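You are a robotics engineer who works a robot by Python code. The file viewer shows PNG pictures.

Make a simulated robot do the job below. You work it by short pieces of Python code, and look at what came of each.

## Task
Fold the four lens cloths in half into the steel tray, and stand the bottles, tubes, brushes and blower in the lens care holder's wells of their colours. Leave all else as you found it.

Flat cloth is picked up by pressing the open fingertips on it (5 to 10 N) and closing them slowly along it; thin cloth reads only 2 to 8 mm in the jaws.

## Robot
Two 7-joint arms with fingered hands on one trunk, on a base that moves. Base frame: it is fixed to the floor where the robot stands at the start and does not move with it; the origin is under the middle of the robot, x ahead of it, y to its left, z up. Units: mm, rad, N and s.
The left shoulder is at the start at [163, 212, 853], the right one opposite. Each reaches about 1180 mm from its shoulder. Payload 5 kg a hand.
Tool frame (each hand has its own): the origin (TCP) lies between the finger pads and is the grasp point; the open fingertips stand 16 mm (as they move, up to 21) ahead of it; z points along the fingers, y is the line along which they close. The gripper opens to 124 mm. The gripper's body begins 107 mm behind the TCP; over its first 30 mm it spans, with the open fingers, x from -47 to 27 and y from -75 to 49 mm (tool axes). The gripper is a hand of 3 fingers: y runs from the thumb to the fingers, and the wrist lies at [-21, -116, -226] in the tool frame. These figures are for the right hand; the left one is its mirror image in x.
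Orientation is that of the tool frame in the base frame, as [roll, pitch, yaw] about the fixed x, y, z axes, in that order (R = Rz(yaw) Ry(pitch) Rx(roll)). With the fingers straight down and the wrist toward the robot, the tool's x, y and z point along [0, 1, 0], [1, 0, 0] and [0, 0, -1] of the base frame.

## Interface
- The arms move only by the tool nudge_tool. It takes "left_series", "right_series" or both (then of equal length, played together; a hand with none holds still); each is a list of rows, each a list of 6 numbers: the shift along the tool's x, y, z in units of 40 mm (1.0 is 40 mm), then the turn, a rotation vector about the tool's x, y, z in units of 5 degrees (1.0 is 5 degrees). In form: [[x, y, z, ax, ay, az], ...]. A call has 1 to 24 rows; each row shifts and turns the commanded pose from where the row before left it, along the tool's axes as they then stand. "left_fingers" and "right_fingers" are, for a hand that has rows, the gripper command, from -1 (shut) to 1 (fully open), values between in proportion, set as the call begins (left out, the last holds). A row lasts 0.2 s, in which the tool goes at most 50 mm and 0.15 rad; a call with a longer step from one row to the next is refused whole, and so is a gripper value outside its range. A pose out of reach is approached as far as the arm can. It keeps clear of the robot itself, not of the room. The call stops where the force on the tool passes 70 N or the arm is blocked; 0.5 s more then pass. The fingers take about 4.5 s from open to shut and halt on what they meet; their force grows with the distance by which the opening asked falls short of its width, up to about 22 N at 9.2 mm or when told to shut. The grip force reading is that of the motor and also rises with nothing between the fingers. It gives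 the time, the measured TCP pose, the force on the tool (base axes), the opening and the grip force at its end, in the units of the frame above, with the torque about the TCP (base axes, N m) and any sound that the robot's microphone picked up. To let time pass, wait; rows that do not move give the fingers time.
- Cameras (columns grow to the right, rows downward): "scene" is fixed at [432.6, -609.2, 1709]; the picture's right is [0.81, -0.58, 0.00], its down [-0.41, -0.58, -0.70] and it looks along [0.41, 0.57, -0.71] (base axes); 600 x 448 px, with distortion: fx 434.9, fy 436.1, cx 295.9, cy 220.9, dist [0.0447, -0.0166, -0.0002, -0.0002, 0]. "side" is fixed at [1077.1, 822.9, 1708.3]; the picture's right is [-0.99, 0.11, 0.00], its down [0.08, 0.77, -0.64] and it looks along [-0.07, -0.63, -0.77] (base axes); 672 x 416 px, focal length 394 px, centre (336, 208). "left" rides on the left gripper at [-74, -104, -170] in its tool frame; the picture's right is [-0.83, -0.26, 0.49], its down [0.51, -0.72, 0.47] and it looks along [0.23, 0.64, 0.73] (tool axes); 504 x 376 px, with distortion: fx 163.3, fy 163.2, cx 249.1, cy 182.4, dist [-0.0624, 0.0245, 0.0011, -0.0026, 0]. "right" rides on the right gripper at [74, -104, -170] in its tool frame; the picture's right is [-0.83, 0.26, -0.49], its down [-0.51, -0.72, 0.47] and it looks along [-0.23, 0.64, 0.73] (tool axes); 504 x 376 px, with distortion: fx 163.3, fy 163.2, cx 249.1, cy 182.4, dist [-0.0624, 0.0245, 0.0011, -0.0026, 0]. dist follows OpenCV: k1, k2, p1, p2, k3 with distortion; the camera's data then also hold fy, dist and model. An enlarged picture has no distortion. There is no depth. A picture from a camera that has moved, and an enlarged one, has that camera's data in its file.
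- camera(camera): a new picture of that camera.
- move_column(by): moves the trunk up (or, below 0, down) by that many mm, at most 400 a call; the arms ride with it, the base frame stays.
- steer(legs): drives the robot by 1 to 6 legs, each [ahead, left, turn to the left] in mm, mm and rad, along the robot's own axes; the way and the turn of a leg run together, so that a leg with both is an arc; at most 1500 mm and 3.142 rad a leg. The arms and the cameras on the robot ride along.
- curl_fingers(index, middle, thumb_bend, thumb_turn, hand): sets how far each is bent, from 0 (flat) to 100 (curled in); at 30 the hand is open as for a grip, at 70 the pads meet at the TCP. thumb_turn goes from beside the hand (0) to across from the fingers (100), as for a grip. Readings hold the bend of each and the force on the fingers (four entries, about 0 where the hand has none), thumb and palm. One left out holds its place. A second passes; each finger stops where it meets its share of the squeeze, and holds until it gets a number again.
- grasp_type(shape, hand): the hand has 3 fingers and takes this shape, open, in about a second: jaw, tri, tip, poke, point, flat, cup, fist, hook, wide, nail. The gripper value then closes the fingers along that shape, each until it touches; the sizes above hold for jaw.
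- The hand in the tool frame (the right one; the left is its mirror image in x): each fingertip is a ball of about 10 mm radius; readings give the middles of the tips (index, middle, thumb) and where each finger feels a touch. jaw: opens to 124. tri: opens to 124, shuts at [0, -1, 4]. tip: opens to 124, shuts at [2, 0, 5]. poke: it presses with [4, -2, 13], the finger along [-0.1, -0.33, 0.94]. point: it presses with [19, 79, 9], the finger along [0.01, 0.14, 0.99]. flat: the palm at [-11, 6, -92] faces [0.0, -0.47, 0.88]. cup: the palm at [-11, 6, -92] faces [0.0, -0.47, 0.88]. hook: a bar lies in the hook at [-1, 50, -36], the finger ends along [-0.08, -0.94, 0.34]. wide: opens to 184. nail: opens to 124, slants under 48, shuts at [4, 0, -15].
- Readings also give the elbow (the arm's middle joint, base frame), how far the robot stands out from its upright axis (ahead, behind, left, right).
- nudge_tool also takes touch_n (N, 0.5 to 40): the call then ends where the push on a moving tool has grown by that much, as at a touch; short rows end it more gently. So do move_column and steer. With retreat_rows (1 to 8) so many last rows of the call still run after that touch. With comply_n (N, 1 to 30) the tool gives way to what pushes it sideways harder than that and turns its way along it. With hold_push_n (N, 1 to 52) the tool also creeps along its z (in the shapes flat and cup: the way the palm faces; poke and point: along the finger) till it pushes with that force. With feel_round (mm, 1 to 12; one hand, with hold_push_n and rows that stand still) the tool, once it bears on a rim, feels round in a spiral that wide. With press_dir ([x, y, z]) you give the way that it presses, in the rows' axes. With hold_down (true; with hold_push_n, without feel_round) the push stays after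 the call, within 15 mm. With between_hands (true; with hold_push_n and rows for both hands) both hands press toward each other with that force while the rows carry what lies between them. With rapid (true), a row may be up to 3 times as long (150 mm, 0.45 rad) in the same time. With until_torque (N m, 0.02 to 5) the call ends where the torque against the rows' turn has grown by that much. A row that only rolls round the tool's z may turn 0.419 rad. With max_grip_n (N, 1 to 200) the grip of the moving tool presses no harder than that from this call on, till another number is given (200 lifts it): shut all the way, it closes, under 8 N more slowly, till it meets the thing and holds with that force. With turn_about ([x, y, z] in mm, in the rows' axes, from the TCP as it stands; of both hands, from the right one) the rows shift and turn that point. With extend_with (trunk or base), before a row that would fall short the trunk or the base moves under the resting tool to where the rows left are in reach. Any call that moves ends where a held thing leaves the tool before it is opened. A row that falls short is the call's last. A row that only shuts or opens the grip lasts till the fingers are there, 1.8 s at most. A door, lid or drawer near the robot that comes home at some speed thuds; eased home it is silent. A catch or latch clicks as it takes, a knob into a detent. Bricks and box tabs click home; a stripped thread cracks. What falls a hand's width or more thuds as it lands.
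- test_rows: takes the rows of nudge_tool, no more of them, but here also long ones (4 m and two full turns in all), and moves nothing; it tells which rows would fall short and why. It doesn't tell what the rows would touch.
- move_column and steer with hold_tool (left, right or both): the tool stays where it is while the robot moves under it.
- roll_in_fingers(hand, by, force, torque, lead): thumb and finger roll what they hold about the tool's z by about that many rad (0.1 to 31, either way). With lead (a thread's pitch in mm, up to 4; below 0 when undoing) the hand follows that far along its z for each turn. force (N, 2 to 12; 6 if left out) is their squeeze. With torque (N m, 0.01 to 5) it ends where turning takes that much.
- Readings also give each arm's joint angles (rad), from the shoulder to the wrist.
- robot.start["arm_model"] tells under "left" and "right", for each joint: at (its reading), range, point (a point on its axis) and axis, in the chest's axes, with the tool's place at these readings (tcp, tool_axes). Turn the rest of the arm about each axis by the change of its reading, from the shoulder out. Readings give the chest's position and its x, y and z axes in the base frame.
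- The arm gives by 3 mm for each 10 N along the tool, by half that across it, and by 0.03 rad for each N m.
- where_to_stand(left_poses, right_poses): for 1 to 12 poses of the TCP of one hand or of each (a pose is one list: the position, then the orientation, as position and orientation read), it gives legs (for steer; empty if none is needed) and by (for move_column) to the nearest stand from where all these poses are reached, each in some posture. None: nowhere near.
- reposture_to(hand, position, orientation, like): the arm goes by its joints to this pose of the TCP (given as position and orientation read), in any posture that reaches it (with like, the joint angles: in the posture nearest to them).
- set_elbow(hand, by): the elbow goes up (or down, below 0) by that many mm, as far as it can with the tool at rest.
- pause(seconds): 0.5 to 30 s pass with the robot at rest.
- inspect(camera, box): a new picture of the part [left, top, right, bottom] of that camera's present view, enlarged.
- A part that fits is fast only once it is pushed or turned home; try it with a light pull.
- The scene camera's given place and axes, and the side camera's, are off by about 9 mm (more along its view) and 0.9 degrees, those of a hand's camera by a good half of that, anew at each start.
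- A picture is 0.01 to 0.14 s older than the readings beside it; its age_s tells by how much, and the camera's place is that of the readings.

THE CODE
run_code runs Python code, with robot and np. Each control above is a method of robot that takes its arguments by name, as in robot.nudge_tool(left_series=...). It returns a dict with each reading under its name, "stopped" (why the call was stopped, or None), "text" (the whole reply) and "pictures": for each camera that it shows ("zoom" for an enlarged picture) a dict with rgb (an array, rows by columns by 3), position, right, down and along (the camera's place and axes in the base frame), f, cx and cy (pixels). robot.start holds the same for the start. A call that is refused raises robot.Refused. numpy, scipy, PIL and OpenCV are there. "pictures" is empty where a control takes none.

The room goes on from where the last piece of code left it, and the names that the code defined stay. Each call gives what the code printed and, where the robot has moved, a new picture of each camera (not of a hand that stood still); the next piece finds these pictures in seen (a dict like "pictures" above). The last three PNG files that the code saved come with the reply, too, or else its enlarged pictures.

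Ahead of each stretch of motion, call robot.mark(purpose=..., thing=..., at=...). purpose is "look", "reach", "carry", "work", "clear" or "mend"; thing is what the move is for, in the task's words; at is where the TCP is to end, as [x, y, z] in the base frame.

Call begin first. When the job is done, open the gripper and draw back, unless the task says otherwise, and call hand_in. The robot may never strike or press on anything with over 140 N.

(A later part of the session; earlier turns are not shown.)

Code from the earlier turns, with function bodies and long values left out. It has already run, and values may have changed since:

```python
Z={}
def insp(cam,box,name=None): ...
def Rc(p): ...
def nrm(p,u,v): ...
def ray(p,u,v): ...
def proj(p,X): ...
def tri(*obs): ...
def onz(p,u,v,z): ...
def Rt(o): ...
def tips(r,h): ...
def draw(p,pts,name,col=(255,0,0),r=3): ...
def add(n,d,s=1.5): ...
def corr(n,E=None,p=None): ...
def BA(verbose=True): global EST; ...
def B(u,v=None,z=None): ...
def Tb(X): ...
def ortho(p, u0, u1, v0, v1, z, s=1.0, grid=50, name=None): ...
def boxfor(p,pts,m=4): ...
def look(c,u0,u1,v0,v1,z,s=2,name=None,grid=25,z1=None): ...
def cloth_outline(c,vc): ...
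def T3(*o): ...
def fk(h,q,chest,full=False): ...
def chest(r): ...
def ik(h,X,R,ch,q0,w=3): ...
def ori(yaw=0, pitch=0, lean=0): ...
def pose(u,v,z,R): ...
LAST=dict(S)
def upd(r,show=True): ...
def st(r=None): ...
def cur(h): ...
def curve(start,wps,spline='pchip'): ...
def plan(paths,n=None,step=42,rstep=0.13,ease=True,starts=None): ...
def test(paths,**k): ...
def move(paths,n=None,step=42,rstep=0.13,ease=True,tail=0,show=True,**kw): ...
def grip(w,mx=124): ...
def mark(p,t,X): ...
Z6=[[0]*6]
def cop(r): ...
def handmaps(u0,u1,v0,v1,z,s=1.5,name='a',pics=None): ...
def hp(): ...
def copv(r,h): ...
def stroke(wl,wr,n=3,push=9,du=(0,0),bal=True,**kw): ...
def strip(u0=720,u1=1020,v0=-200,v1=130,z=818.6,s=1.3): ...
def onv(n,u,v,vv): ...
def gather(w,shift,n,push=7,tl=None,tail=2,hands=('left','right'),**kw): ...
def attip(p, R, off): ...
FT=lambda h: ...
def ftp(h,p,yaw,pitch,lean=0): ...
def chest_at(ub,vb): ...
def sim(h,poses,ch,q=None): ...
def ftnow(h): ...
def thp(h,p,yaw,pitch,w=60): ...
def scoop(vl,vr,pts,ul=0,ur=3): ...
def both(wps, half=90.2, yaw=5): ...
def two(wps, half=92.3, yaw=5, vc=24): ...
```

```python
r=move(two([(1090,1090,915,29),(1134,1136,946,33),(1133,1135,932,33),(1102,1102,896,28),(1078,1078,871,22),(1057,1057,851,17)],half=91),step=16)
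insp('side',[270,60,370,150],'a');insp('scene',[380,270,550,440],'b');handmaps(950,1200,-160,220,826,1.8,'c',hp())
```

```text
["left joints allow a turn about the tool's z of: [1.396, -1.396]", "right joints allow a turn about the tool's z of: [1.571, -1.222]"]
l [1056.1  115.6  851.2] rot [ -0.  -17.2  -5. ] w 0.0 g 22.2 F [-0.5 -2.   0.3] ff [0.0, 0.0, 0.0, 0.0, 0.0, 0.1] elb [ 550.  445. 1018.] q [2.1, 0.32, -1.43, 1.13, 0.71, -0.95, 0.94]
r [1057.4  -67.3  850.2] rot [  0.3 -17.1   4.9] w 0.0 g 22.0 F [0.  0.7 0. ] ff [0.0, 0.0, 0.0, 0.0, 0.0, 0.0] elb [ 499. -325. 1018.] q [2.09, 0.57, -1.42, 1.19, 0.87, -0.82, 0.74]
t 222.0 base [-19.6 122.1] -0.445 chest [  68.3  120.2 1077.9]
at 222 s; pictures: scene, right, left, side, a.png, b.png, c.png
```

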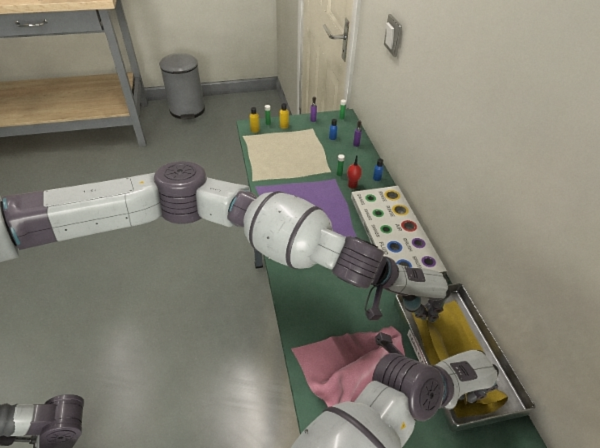

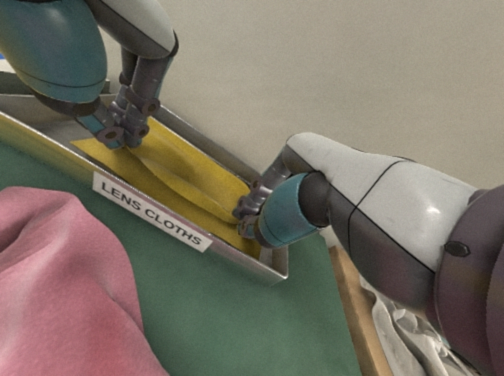

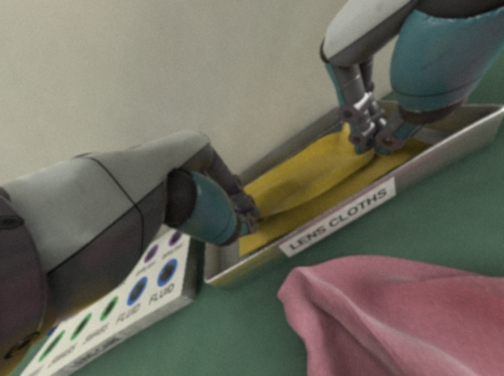

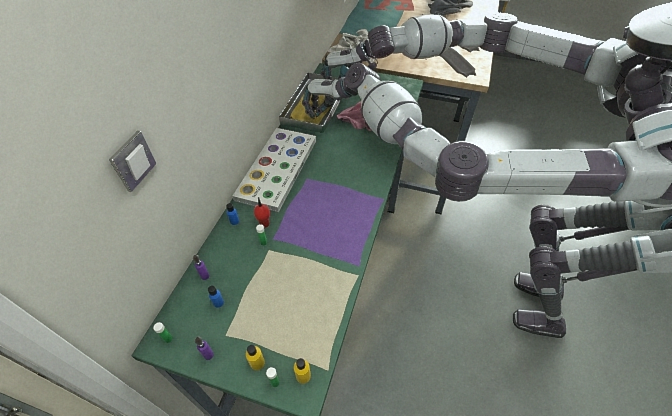

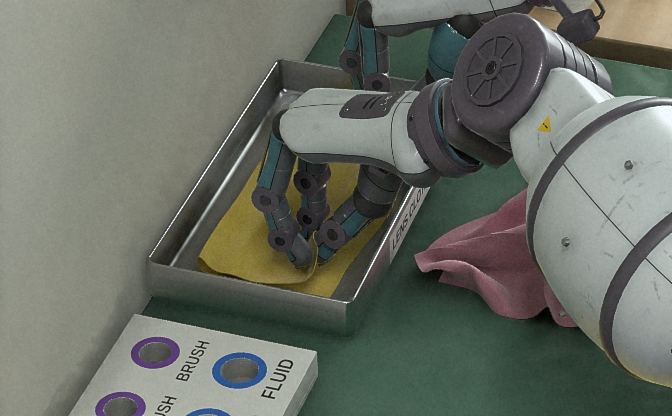

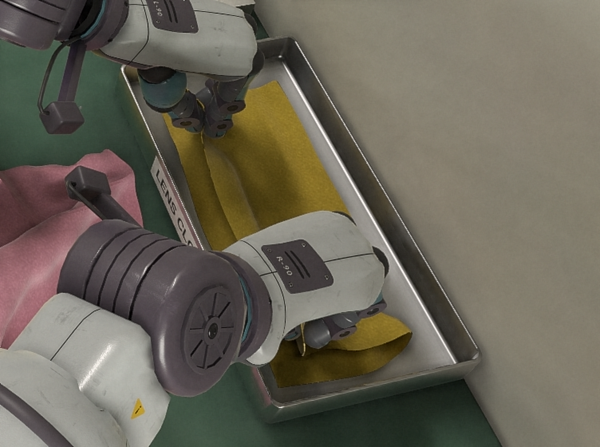

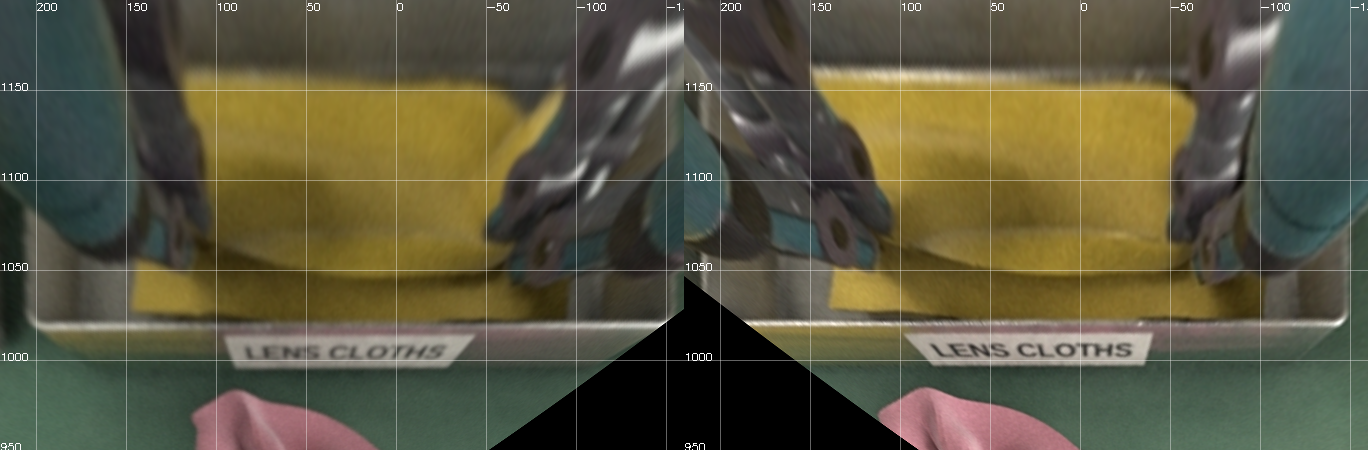

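```python
mark('clear','yellow lens cloth',(900,24,960))
r=upd(robot.nudge_tool(left_series=Z6*4,right_series=Z6*4,left_fingers=grip(18),right_fingers=grip(18)),False)
r=move(two([(1046,1046,859,15),(1025,1025,874,12),(995,995,905,8)],half=91),step=13,show=False)
r=move({'left':[((900,125,945),ori(-5,0,0))],'right':[((900,-75,945),ori(5,0,0))]},left_fingers=grip(60),right_fingers=grip(60))
insp('side',[270,60,370,150],'a');insp('scene',[380,270,550,440],'b');handmaps(700,1200,-160,220,824,1.8,'c',hp())
```

```text
["left joints allow a turn about the tool's z of: [2.094, -2.094]", "right joints allow a turn about the tool's z of: [2.443, -2.094]"]
l [900.3 125.4 945.1] rot [-0.1 -0.  -5. ] w 59.3 g 0.0 F [ 0.   0.2 -0.3] ff [0.0, 0.0, 0.0, 0.0, 0.0, 0.0] elb [ 532.  508. 1078.] q [2.23, 0.46, -1.36, 1.48, 1.04, -1.39, 0.93]
r [900.8 -75.2 944.3] rot [-0.1 -0.   4.8] w 56.8 g 0.0 F [-0.2 -0.1 -0.2] ff [0.0, 0.1, 0.0, 0.0, 0.0, 0.0] elb [ 458. -390. 1082.] q [2.24, 0.74, -1.39, 1.54, 1.16, -1.28, 0.73]
t 227.0 base [-19.6 122.1] -0.445 chest [  68.5  120.1 1078.5]
at 227 s; pictures: scene, right, left, side, a.png, b.png, c.png
```

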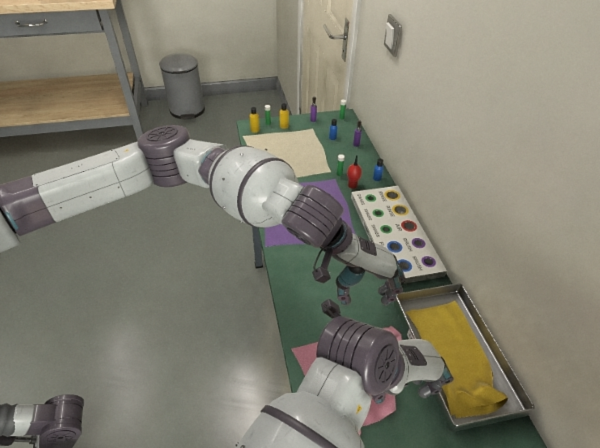

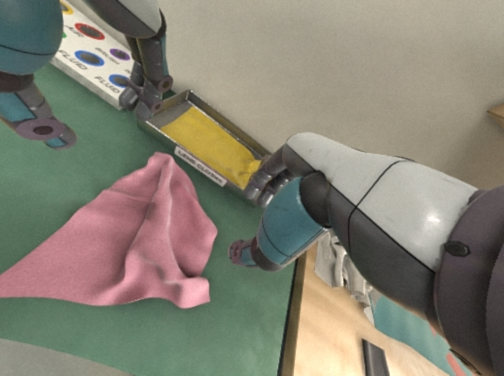

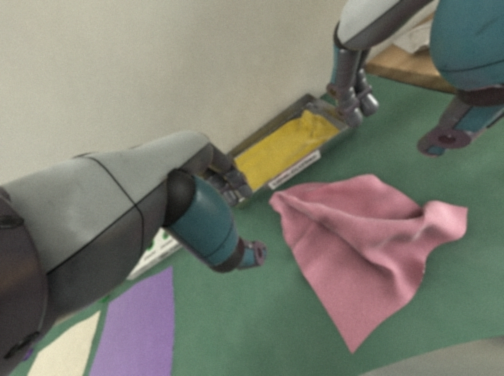

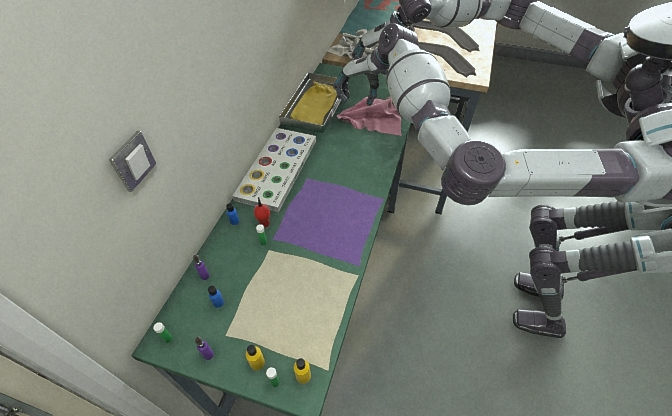

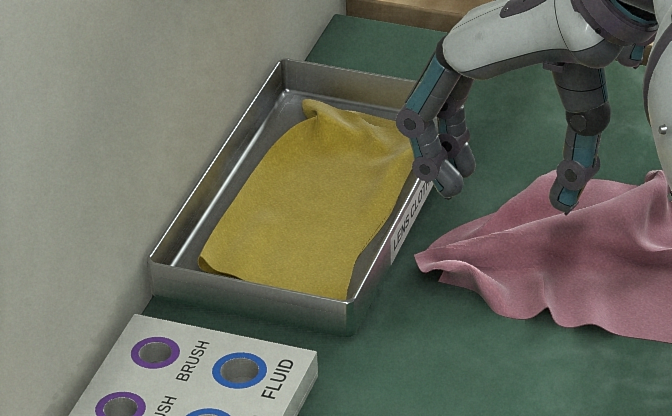

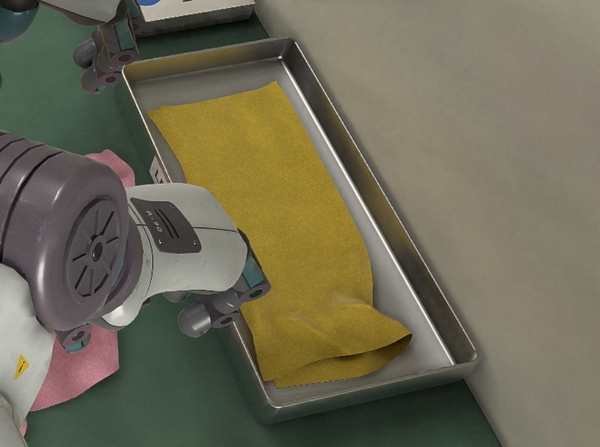

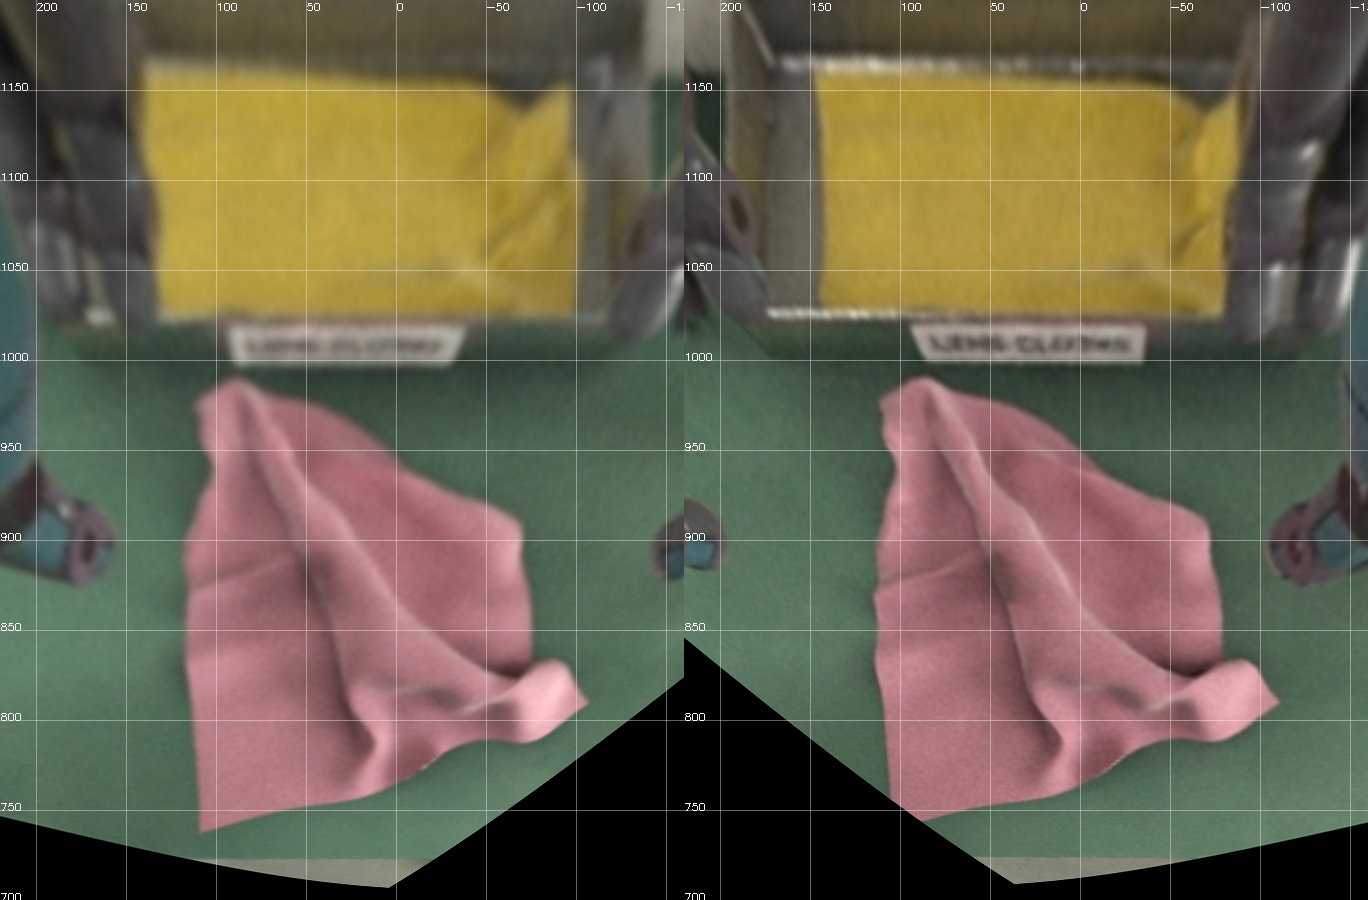

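```python
def press(f=5,n=5,hands=('left','right')):
    r=upd(robot.nudge_tool(**{h+'_series':Z6*n for h in hands},hold_push_n=f),False)
    for h in hands: print(h[0],ftnow(h),np.round(copv(LAST,h)),LAST[h+'_finger forces'])
def drag(L,R,f=5,step=12,dz=-1):
    pa={h:[ftp(h,(w[0],w[1],ftnow(h)[2]+dz),w[2],-4)] for h,w in(('left',L),('right',R)) if w}
    r=move(pa,step=step,hold_push_n=f,show=False)
    for h in pa: print(h[0],ftnow(h),np.round(copv(LAST,h)),LAST[h+'_finger forces'])
mark('reach','pink lens cloth',(760,2,838))
r=move({'left':[ftp('left',(800,82,880),-4,-4),ftp('left',(790,80,832),-4,-4)],'right':[ftp('right',(818,-78,885),26,-4),ftp('right',(812,-77,834),26,-4)]},step=30,show=False)
press()
mark('work','pink lens cloth',(692,-10,836))
drag((733,80,-6),(731,-100,6))
handmaps(660,1000,-160,160,818.6,2,'c',hp());insp('scene',[270,330,420,448],'b');
```

```text
l [788.1  78.5 827.4] [ 55. -20.   5.] [0.6, 0.1, 0.2, 0.0, 0.0, 0.0]
r [811.4 -78.2 830.7] [52. 16.  4.] [0.0, 0.1, 0.1, 0.1, 0.1, 0.1]
l [734.5  80.7 827.7] [ 54. -33.   5.] [0.1, 0.0, 0.0, 0.0, 0.0, 0.1]
r [731.7 -97.8 830.6] [33. 25.  4.] [0.0, 0.0, 0.0, 0.0, 0.0, 0.0]
at 233 s; pictures: scene, right, left, side, c.png, b.png
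```

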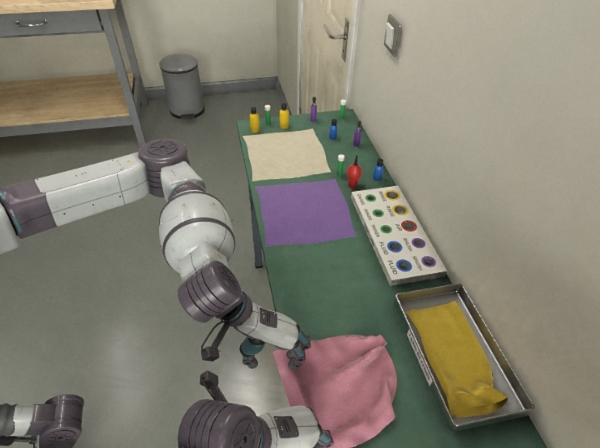

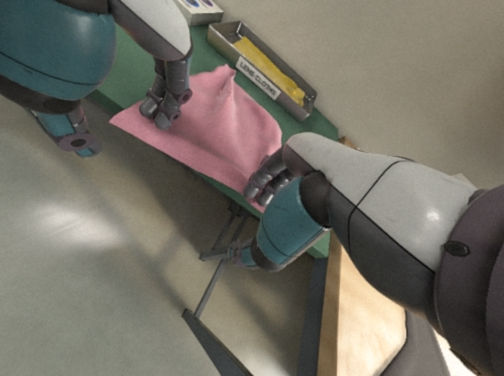

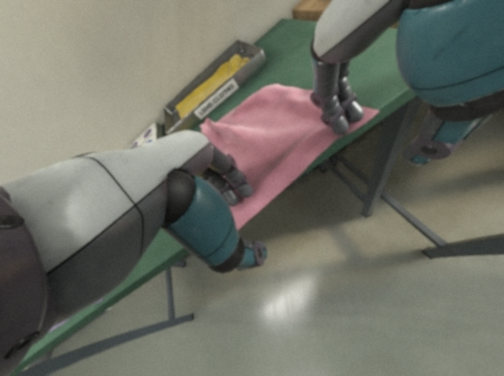

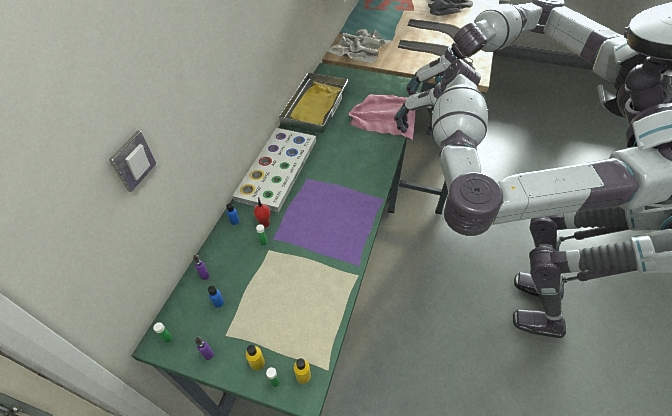

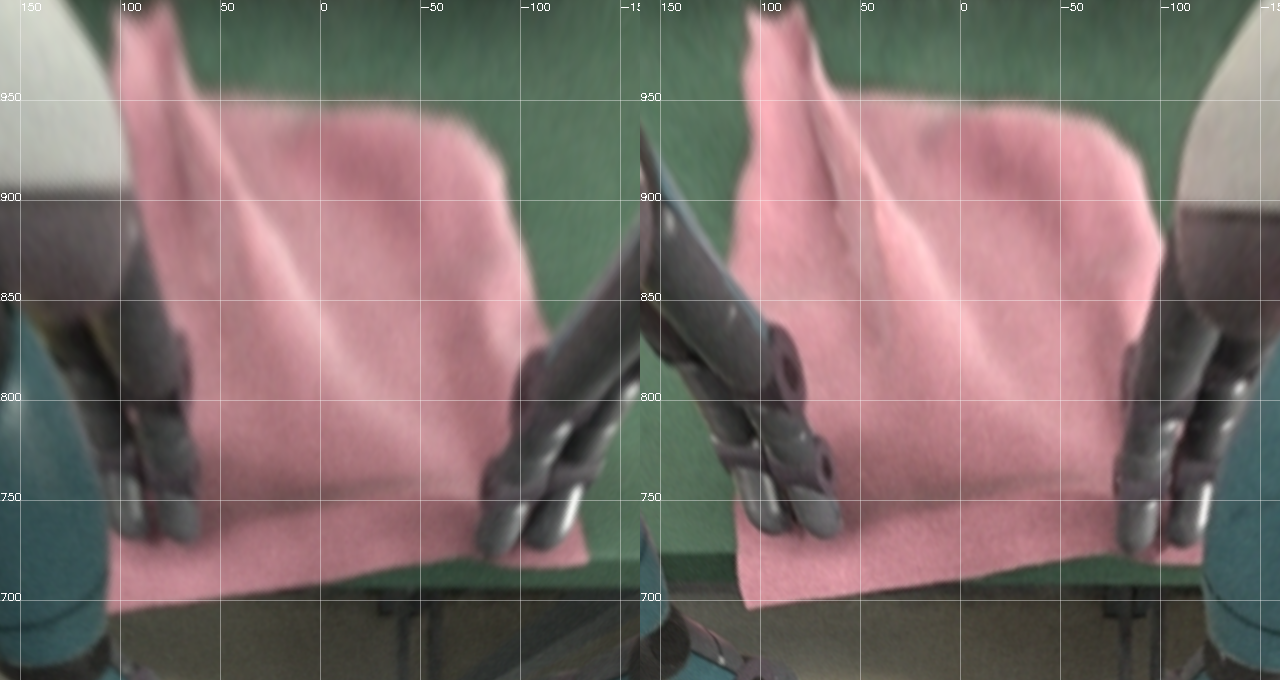

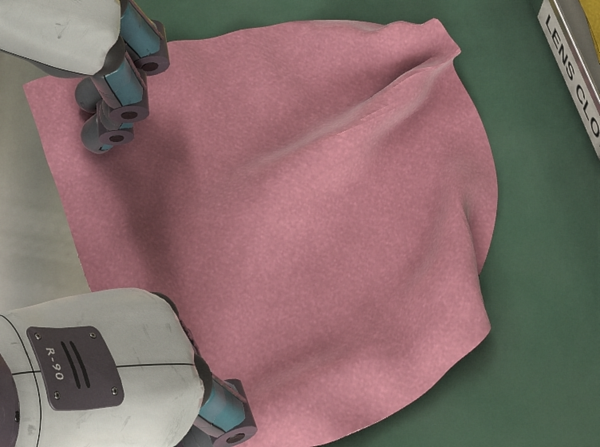

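```python
r=move({'right':[ftp('right',(738,-98,837),6,-4),ftp('right',(763,-103,838),8,-4),ftp('right',(765,-104,832),8,-4)]},n=4,show=False)
press(hands=('right',),n=4)
drag((729,80,-6),(733,-108,6),step=9)
handmaps(660,1000,-160,160,818.6,2,'c',hp())
```

```text
r [ 764.1 -104.5  831.3] [32. 17.  5.] [2.0, 0.0, 0.0, 0.1, 0.1, 0.0]
l [730.1  80.8 828.2] [ 55. -47.   4.] [0.8, 0.1, 0.0, 0.0, 0.0, 0.0]
r [ 733.1 -107.2  830.7] [56. 24.  3.] [3.1, 0.1, 0.0, 0.1, 0.0, 0.0]
at 238 s; pictures: scene, right, left, side, c.png
```

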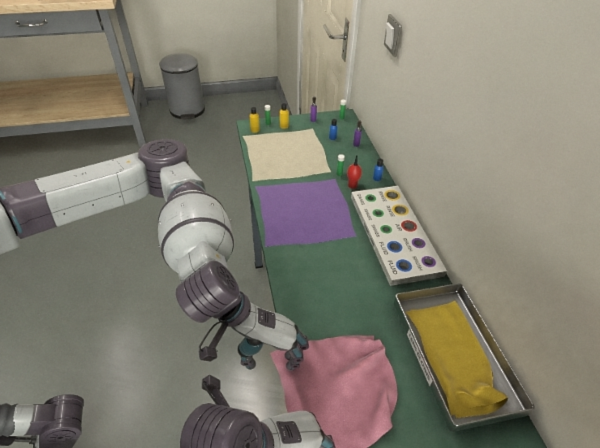

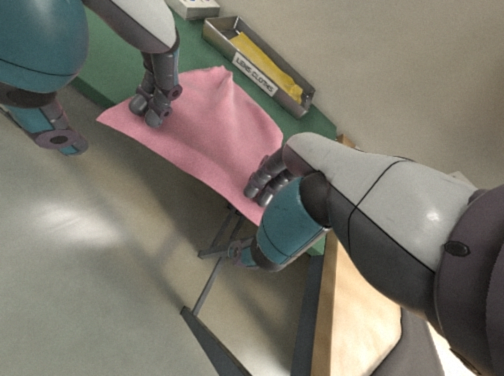

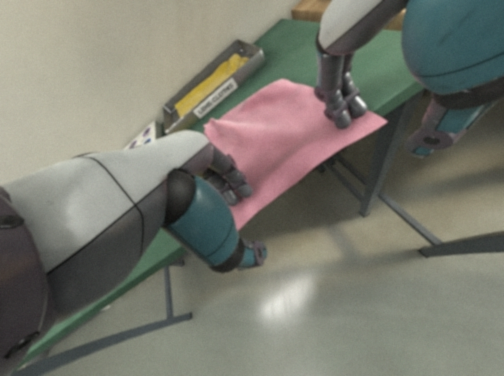

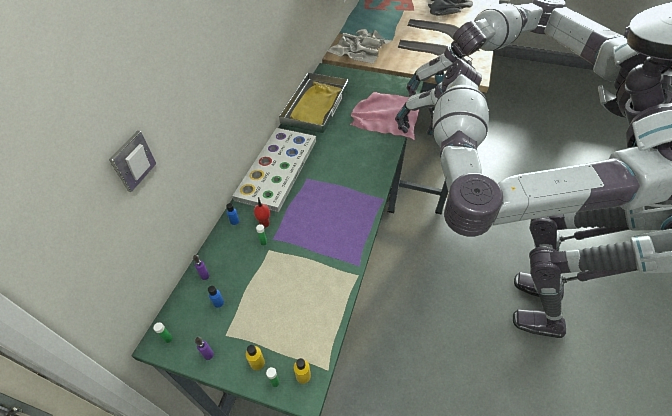

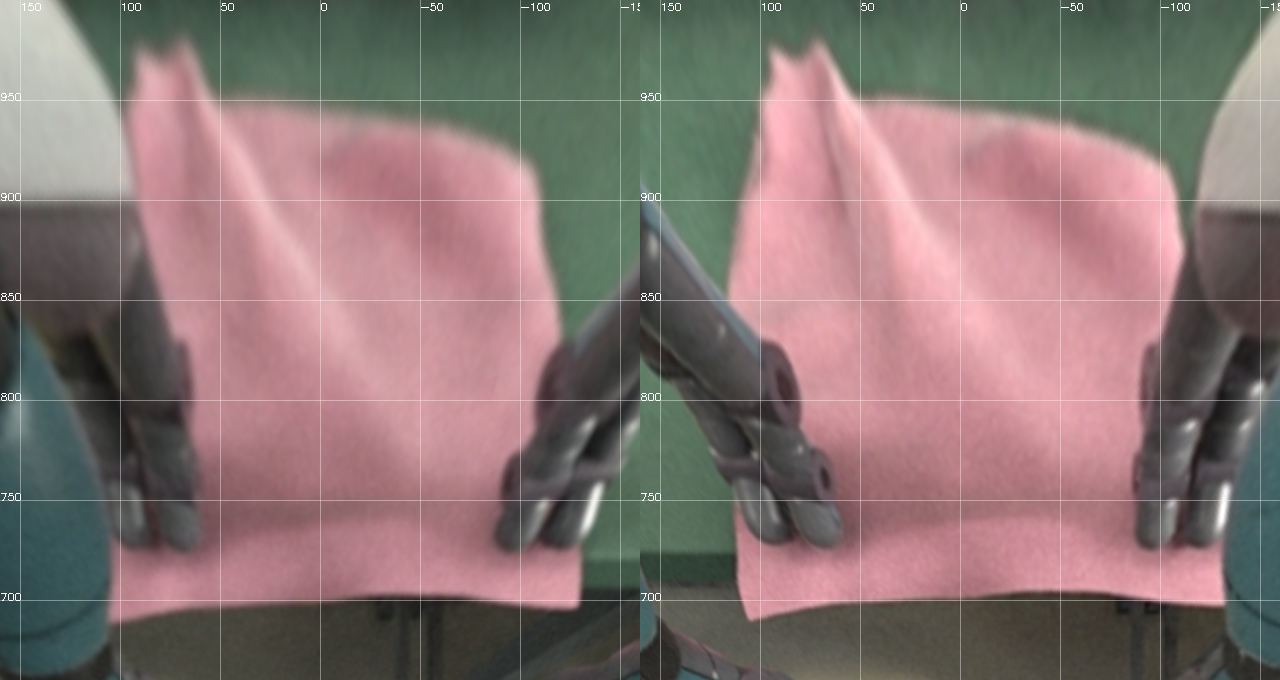

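```python
print('bench corner',onv('d5',563,288,-267),onv('d5',10,196,-267),onv('d5',560,307,-267))
insp('side',[440,40,520,110],'a')
ch=chest(LAST)
def chain(h,poses,ch):
    q=np.array(LAST[h+'_joint angles'])
    for X,R in poses:
        q,e=ik(h,B(X),R,ch,q,w=1.5);pts=Tb(fk(h,q,ch,True)[2]);print(np.round(X),q.round(2).tolist(),round(e,1),'elbow',pts[3].round(),'wrist',pts[5].round())
chain('right',[((700,-106,834),ori(5,20)),((705,-106,828),ori(5,40)),((712,-106,812),ori(5,58)),((736,-106,812),ori(5,60))],ch)
```

```text
bench corner [ 478.5 -267.   835.7] [1165.  -267.   836.3] [ 474.9 -267.   810.6]
[ 700 -106  834] [1.88, 1.17, -1.35, 2.3, 0.51, -1.12, 1.23] 0.0 elbow [ 285. -521. 1003.] wrist [ 517. -144. 1006.]
[ 705 -106  828] [1.68, 1.21, -1.35, 2.35, -0.11, -1.03, 1.52] 0.1 elbow [ 253. -529.  971.] wrist [ 474. -148.  926.]
[ 712 -106  812] [1.5, 1.18, -1.38, 2.28, -0.72, -1.06, 1.83] 0.0 elbow [ 243. -522.  931.] wrist [ 462. -149.  833.]
[ 736 -106  812] [1.5, 1.15, -1.36, 2.22, -0.76, -1.03, 1.86] 0.0 elbow [ 254. -515.  921.] wrist [ 486. -149.  825.]
at 238 s; pictures: a.png
```

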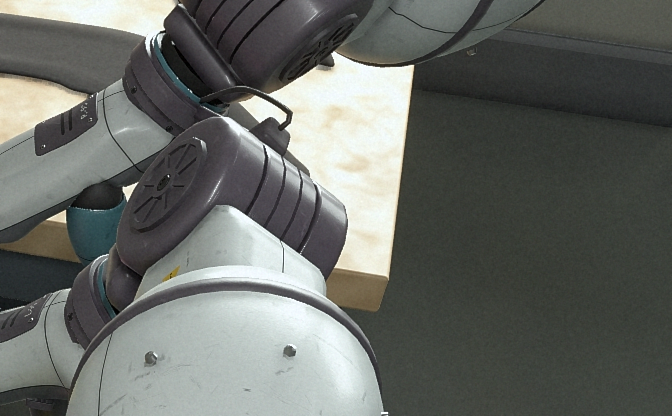

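```python
def benchclear(el,wr):
    best=1e9
    for s in np.linspace(0,1,45):
        p=wr+(el-wr)*s;L=s*np.linalg.norm(el-wr);rad=np.interp(L,[0,100,150,300,380,445],[60,62,82,82,60,72])
        c=np.array([max(p[0],476),min(p[1],-265),min(p[2],838)]);best=min(best,np.linalg.norm(p-c)-rad)
    return round(best)
def thp(h,p,yaw,pitch,w=60):
    R=ori(yaw,pitch,0);return (attip(p,R,(0,-(w/2+10.5),3)),R)
for pit,yaw,w in((60,5,60),(48,2,70),(42,0,76),(45,-3,72)):
    q=np.array(LAST['right_joint angles']);out=[]
    for X,R in [((700,-106,834),ori(yaw,20)),((700,-106,828),ori(yaw,35))]+[thp('right',(u,-106,z),yaw,pit,w) for u,z in((692,775),(719,775),(706,813))]:
        q,e=ik('right',B(X),R,ch,q,w=1.5);pts=Tb(fk('right',q,ch,True)[2]);out.append((benchclear(pts[3],pts[5]),int(pts[3][2])))
    print(pit,yaw,out)
```

```text
60 5 [(90, 1003), (58, 979), (8, 928), (-14, 922), (9, 938)]
48 2 [(89, 1001), (56, 976), (12, 943), (-4, 939), (27, 955)]
42 0 [(88, 1000), (55, 975), (17, 952), (5, 949), (37, 964)]
45 -3 [(88, 998), (53, 973), (13, 946), (-1, 942), (30, 958)]
at 238 s; pictures: none, as the robot has not moved
```

```python
cp,cR=chest(LAST)
for du,dv,dz in((0,0,120),(0,0,200),(0,130,0),(0,130,100),(0,200,0),(-80,0,0)):
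    ch2=(cp+B(du,dv,dz),cR);res=[]
    for h,v,yaw in(('right',-106,5),('left',81,-5)):
        q=np.array(LAST[h+'_joint angles']);out=[]
        for X,R in [((700,v,834),ori(yaw,20)),((700,v,828),ori(yaw,35))]+[thp(h,(u,v,z),yaw,55,64) for u,z in((692,775),(719,775))]+[((900,v,1090),ori(yaw,30)),((1136,v+35,940),ori(yaw,33)),((1060,v+35,850),ori(yaw,17))]:
            q,e=ik(h,B(X),R,ch2,q,w=1.5);pts=Tb(fk(h,q,ch2,True)[2]);out.append((benchclear(pts[3],pts[5]) if h=='right' else round(q[5],1),round(q[3],2),round(e)))
        res.append(np.array(out).tolist())
    print(du,dv,dz,res)
```

```text
0 0 120 [[[113.0, 2.22, 0.0], [77.0, 2.24, 0.0], [18.0, 2.11, 0.0], [1.0, 2.06, 0.0], [244.0, 1.85, 0.0], [161.0, 0.98, 0.0], [138.0, 1.11, 0.0]], [[-1.5, 2.12, 0.0], [-1.5, 2.14, 0.0], [-1.4, 2.02, 0.0], [-1.4, 1.97, 0.0], [-1.3, 1.76, 0.0], [-0.7, 0.9, 0.0], [-0.9, 1.04, 0.0]]]
0 0 200 [[[127.0, 2.13, 0.0], [87.0, 2.12, 0.0], [26.0, 1.96, 0.0], [11.0, 1.91, 0.0], [289.0, 1.85, 0.0], [189.0, 0.89, 0.0], [163.0, 1.02, 0.0]], [[-1.4, 2.03, 0.0], [-1.4, 2.03, 0.0], [-1.4, 1.87, 0.0], [-1.3, 1.82, 0.0], [-1.3, 1.76, 0.0], [-0.6, 0.8, 0.0], [-0.7, 0.94, 0.0]]]
0 130 0 [[[114.0, 2.22, 0.0], [89.0, 2.27, 0.0], [38.0, 2.21, 0.0], [24.0, 2.15, 0.0], [197.0, 1.72, 0.0], [117.0, 0.95, 0.0], [96.0, 1.12, 0.0]], [[-1.6, 2.01, 0.0], [-1.7, 2.07, 0.0], [-1.7, 2.01, 0.0], [-1.5, 1.96, 0.0], [-1.5, 1.53, 0.0], [-0.8, 0.71, 0.0], [-1.0, 0.9, 0.0]]]
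0 130 100 [[[136.0, 2.16, 0.0], [95.0, 2.18, 0.0], [40.0, 2.07, 0.0], [29.0, 2.01, 0.0], [251.0, 1.77, 0.0], [175.0, 0.92, 0.0], [151.0, 1.07, 0.0]], [[-1.6, 1.96, 0.0], [-1.6, 1.98, 0.0], [-1.6, 1.88, 0.0], [-1.4, 1.83, 0.0], [-1.4, 1.59, 0.0], [-0.7, 0.66, 0.0], [-0.9, 0.84, 0.0]]]
0 200 0 [[[128.0, 2.14, 0.0], [96.0, 2.19, 0.0], [48.0, 2.13, 0.0], [37.0, 2.07, 0.0], [208.0, 1.65, 0.0], [144.0, 0.86, 0.0], [117.0, 1.04, 0.0]], [[-1.6, 1.88, 0.0], [-1.7, 1.94, 0.0], [-1.7, 1.88, 0.0], [-1.5, 1.83, 0.0], [-1.5, 1.41, 0.0], [-0.7, 0.43, 0.0], [-1.0, 0.72, 0.0]]]
-80 0 0 [[[90.0, 2.1, 0.0], [61.0, 2.17, 0.0], [19.0, 2.11, 0.0], [-2.0, 2.05, 0.0], [165.0, 1.55, 0.0], [165.0, 0.37, 0.0], [94.0, 0.73, 0.0]], [[-1.4, 2.0, 0.0], [-1.4, 2.07, 0.0], [-1.4, 2.02, 0.0], [-1.3, 1.96, 0.0], [-1.2, 1.46, 0.0], [-0.4, 0.18, 7.0], [-0.8, 0.61, 0.0]]]
at 238 s; pictures: none, as the robot has not moved
```

```python
mark('reach','pink lens cloth',(709,-12,829))
r=move({'left':[((696,81,840),ori(-6,12,0))],'right':[((696,-106,841),ori(4,12,0))]},show=False,left_fingers=grip(64),right_fingers=grip(64))
r=upd(robot.steer(legs=[[15,185,0.016]],hold_tool='both'))
def scoop(vl,vr,pts,ul=0,ur=3,w=64,yl=-5,yr=5):
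    return {'left':[thp('left',(u+ul,vl,z),yl,p,w) for u,z,p in pts],'right':[thp('right',(u+ur,vr,z),yr,p,w) for u,z,p in pts]}
SC=[(668,797,35),(690,775,54),(716,775,55),(706,789,55),(700,801,55),(703,813,55)]
pa=scoop(82,-107,SC,yl=-5,yr=3);test(pa,step=14)
ch=chest(LAST);q=np.array(LAST['right_joint angles'])
for X,R in pa['right']:
    q,e=ik('right',B(X),R,ch,q,w=1.5);pts=Tb(fk('right',q,ch,True)[2]);print(benchclear(pts[3],pts[5]),pts[3])
```

```text
l [696.2  79.8 837. ] rot [  0.2 -11.4  -6.1] w 64.0 g 0.1 F [-0.6 -0.2 -0.2] ff [0.0, 0.1, 0.0, 0.1, 0.0, 0.0] elb [ 569.  558. 1002.] q [2.08, 0.15, -1.5, 1.89, 0.61, -1.66, 1.53]
r [ 697.4 -106.3  838.2] rot [  0.  -11.6   4.3] w 63.3 g 0.0 F [-0.4 -0.2  0. ] ff [0.1, 0.1, 0.0, 0.1, 0.0, 0.0] elb [ 170. -382. 1055.] q [1.93, 1.51, -1.34, 2.16, 0.94, -0.86, 0.82]
t 243.5 base [ -4.8 304.8] -0.413 chest [  82.8  303.7 1078.2]
13 rows: every row is in reach
left fingertips at the last pose, as now bent (base frame): [[713.0, -250.0, 881.0], [724.0, -228.0, 880.0], [673.0, -217.0, 813.0]]
right fingertips at the last pose, as now bent (base frame): [[647.0, -401.0, 881.0], [638.0, -424.0, 881.0], [598.0, -392.0, 813.0]]
96 [ 133.  -386.5 1058. ]
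51 [ 149.4 -384.5 1040.1]
39 [ 167.7 -381.6 1029. ]
49 [ 156.  -383.6 1037.1]
56 [ 147.8 -384.8 1043.2]
61 [ 146.1 -385.1 1045.6]
at 243 s; pictures: scene, right, left, side
```

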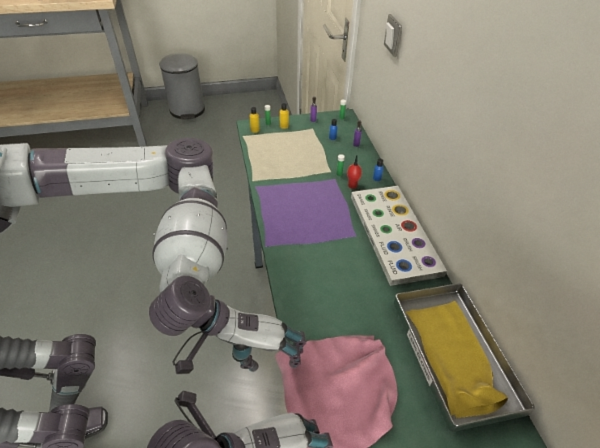

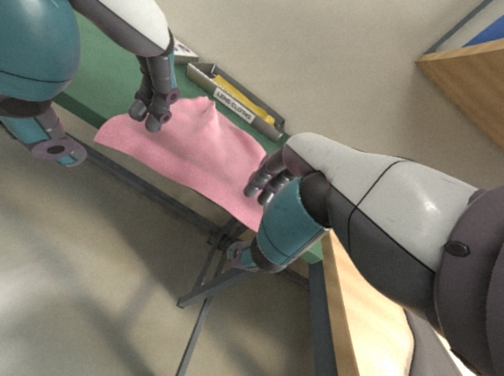

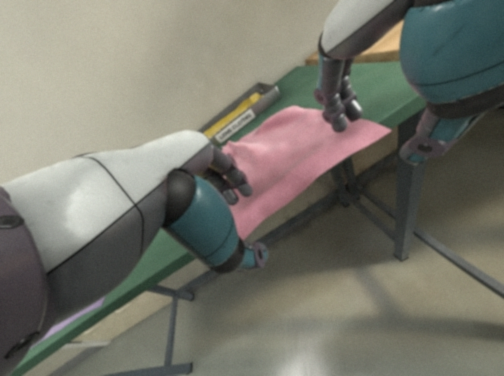

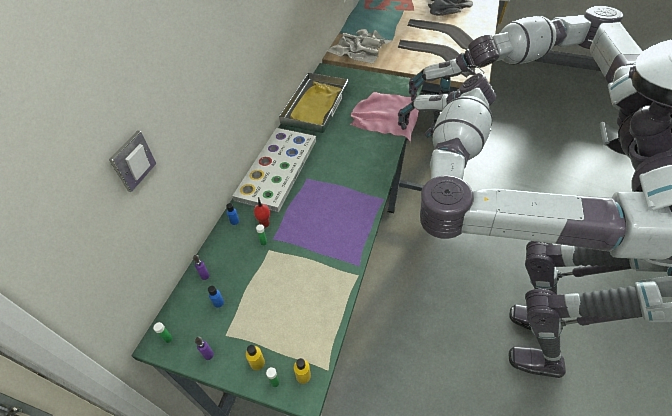

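```python
handmaps(660,800,-180,160,818.6,2,'c')
r=move(pa,step=14)
print(Tb(tips(LAST,'left')),Tb(tips(LAST,'right')))
insp('left',[310,70,470,200],'a');insp('right',[40,90,180,200],'b');
```

```text
["left joints allow a turn about the tool's z of: [2.094, -1.571]", "right joints allow a turn about the tool's z of: [2.269, -0.698]"]
l [725.  81. 849.] rot [ -0.5 -54.9  -4.7] w 64.0 g 0.0 F [-1.8 -2.6  0.7] ff [0.1, 0.0, 0.1, 0.0, 0.0, 0.0] elb [568. 548. 979.] q [2.06, 0.13, -1.83, 1.96, -0.25, -1.78, 1.77]
r [ 728.1 -105.6  849.7] rot [ -0.3 -54.8   3.3] w 63.3 g 0.1 F [ 0.6 -0.5 -0.3] ff [0.1, 0.1, 0.0, 0.0, 0.0, 0.0] elb [ 146. -384. 1046.] q [1.7, 1.56, -1.5, 2.21, -0.74, -0.75, 2.13]
t 246.4 base [ -4.8 304.9] -0.413 chest [  82.8  304.1 1077.2]
[[752.   69.  881.1]
 [753.6  94.7 880.2]
 [703.   82.8 811.5]] [[ 755.8  -94.7  881.3]
 [ 757.2 -120.3  881.1]
 [ 707.  -108.   812.7]]
at 246 s; pictures: scene, right, left, side, c.png, a.png, b.png
```

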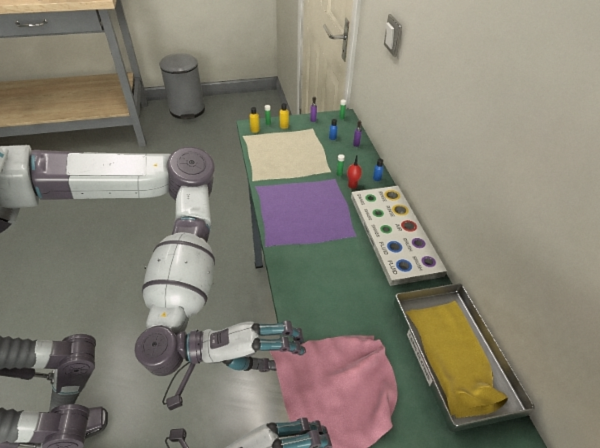

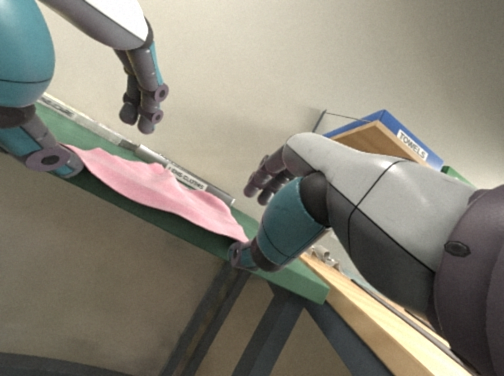

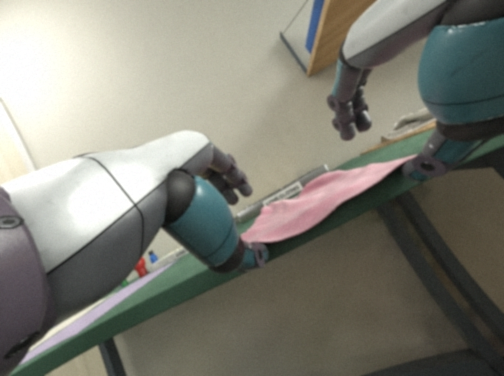

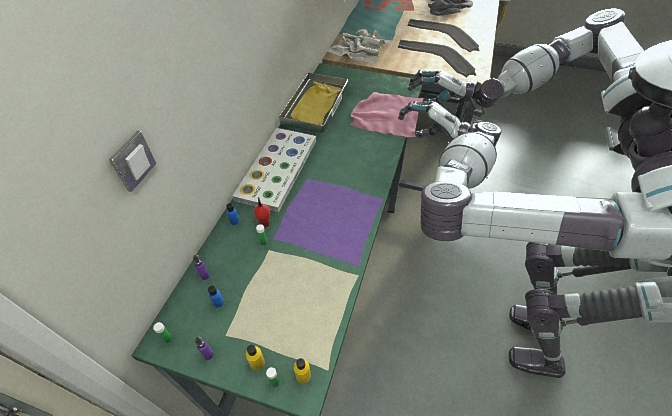

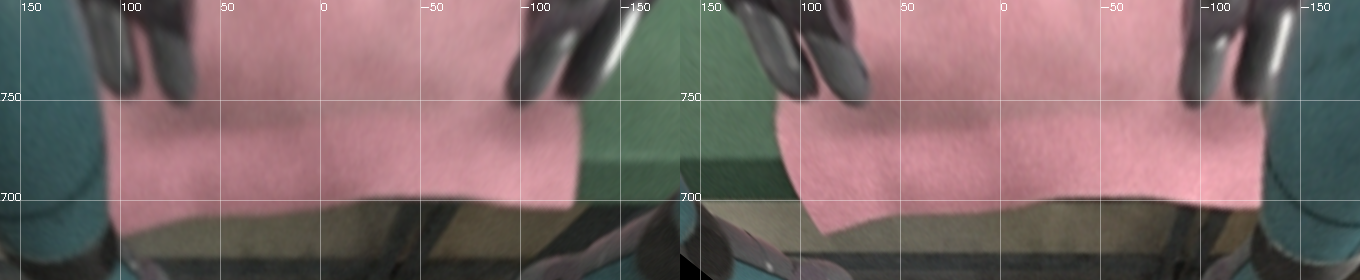

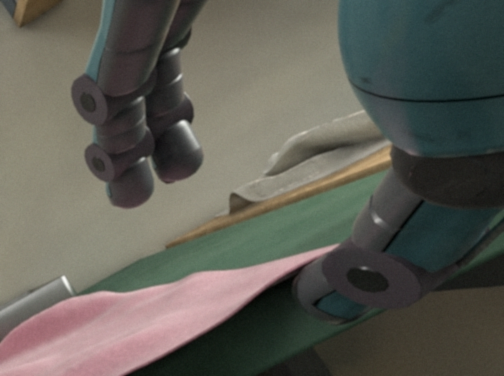

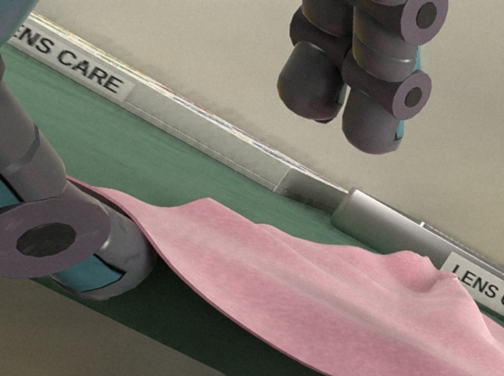

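```python
rows=[[0,-3.6/40,0,0,0,0]]*7+Z6*5
r=upd(robot.nudge_tool(left_series=rows,right_series=rows,left_fingers=-1,right_fingers=-1),False)
print(r['left_fingertips'],r['right_fingertips'])
mark('carry','pink lens cloth',(1020,24,1110))
half=(cur('left')[0][1]-cur('right')[0][1])/2;vc=(cur('left')[0][1]+cur('right')[0][1])/2;print(half,vc)
pa=both([(718,vc,872,48),(770,vc,985,40),(880,0,1100,30),(960,18,1120,26),(1020,24,1114,25)],half=half,yaw=4)
r=move(pa,step=32)
insp('left',[235,140,475,340],'l12');insp('side',[270,20,420,150],'d12');insp('right',[60,100,300,330],'r12');
```

```text
[[-9.0, 5.4, 5.9], [14.7, 3.4, 6.3], [1.2, -12.0, 4.4]] [[12.3, 3.0, 4.5], [-15.9, 3.3, 3.3], [0.3, -7.9, 3.3]]
94.00810184899144 -12.434318131080389
["left joints allow a turn about the tool's z of: [1.396, -1.047]", "right joints allow a turn about the tool's z of: [1.396, -1.396]"]
l [1019.9  116.8 1114.1] rot [  0.2 -25.   -4. ] w 0.0 g 22.0 F [-1.  -1.8  0.1] ff [0.1, 0.0, 0.0, 0.1, 0.0, 0.0] elb [ 572.  488. 1125.] q [2.32, 0.0, -1.23, 1.03, 0.62, -1.24, 0.94]
r [1019.8  -71.1 1112.3] rot [  0.2 -24.9   4.1] w 0.0 g 21.8 F [0.3 0.8 0.4] ff [0.1, 0.0, 0.1, 0.0, 0.0, 0.0] elb [ 438. -248. 1099.] q [2.28, 0.87, -1.22, 1.31, 1.1, -0.96, 0.42]
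t 253.6 base [ -4.9 304.9] -0.413 chest [  82.6  304.1 1077.9]
at 256 s; pictures: scene, right, left, side, l12.png, d12.png, r12.png
```

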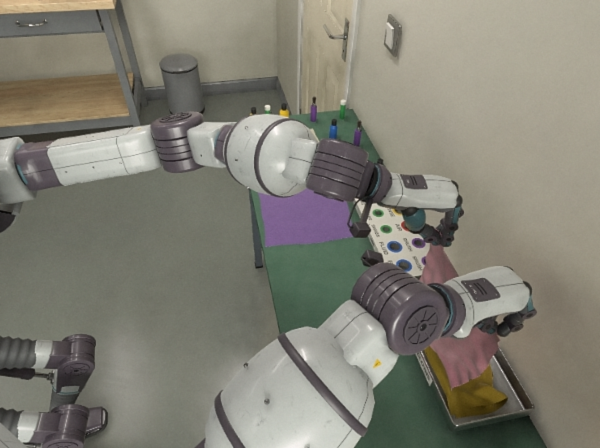

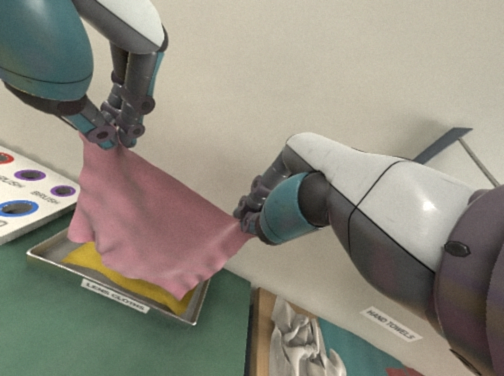

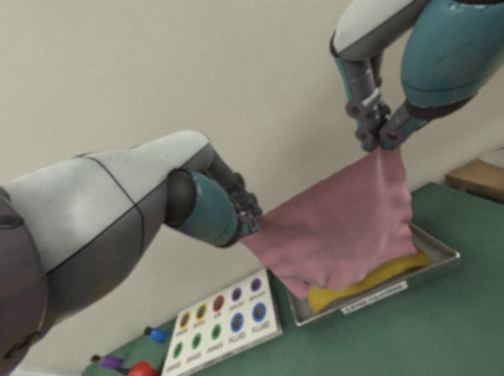

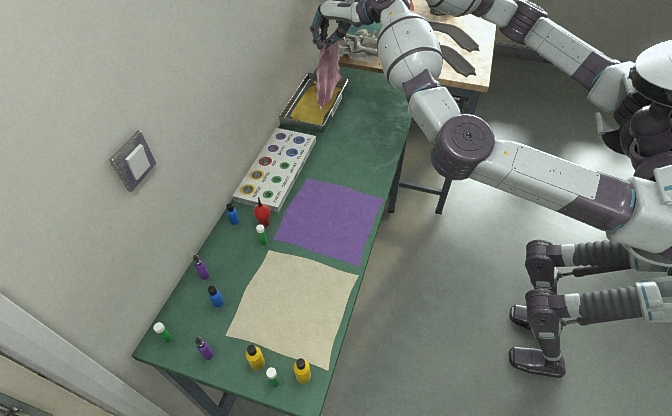

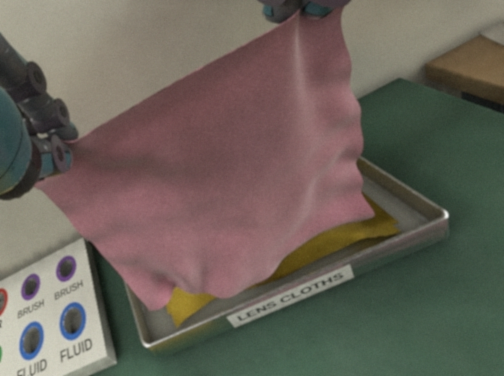

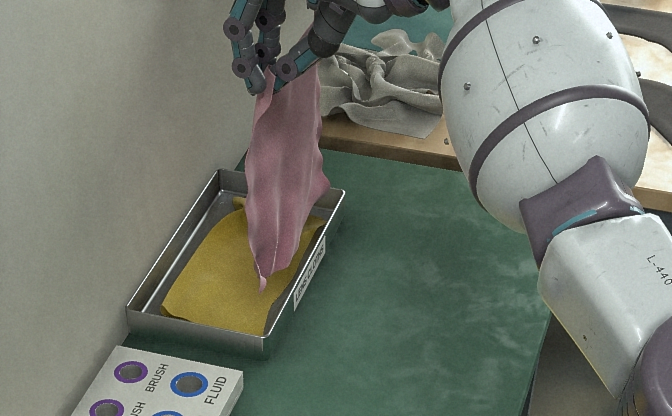

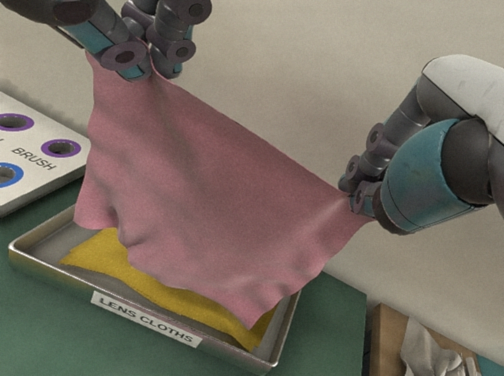

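```python
insp('left',[265,180,445,320],'l12');insp('scene',[410,300,520,420],'s12');insp('side',[300,60,360,115],'d12');Z['r12']=insp('right',[60,100,300,330])
print(Tb(tips(LAST,'left')),Tb(tips(LAST,'right')))
```

```text
[[1024.1  105.3 1110.8]
 [1024.   131.5 1109.6]
 [1012.6  115.7 1107.4]] [[1022.7  -60.1 1109.4]
 [1027.7  -86.3 1109.7]
 [1015.9  -74.3 1107.3]]
at 256 s; pictures: l12.png, s12.png, d12.png
```

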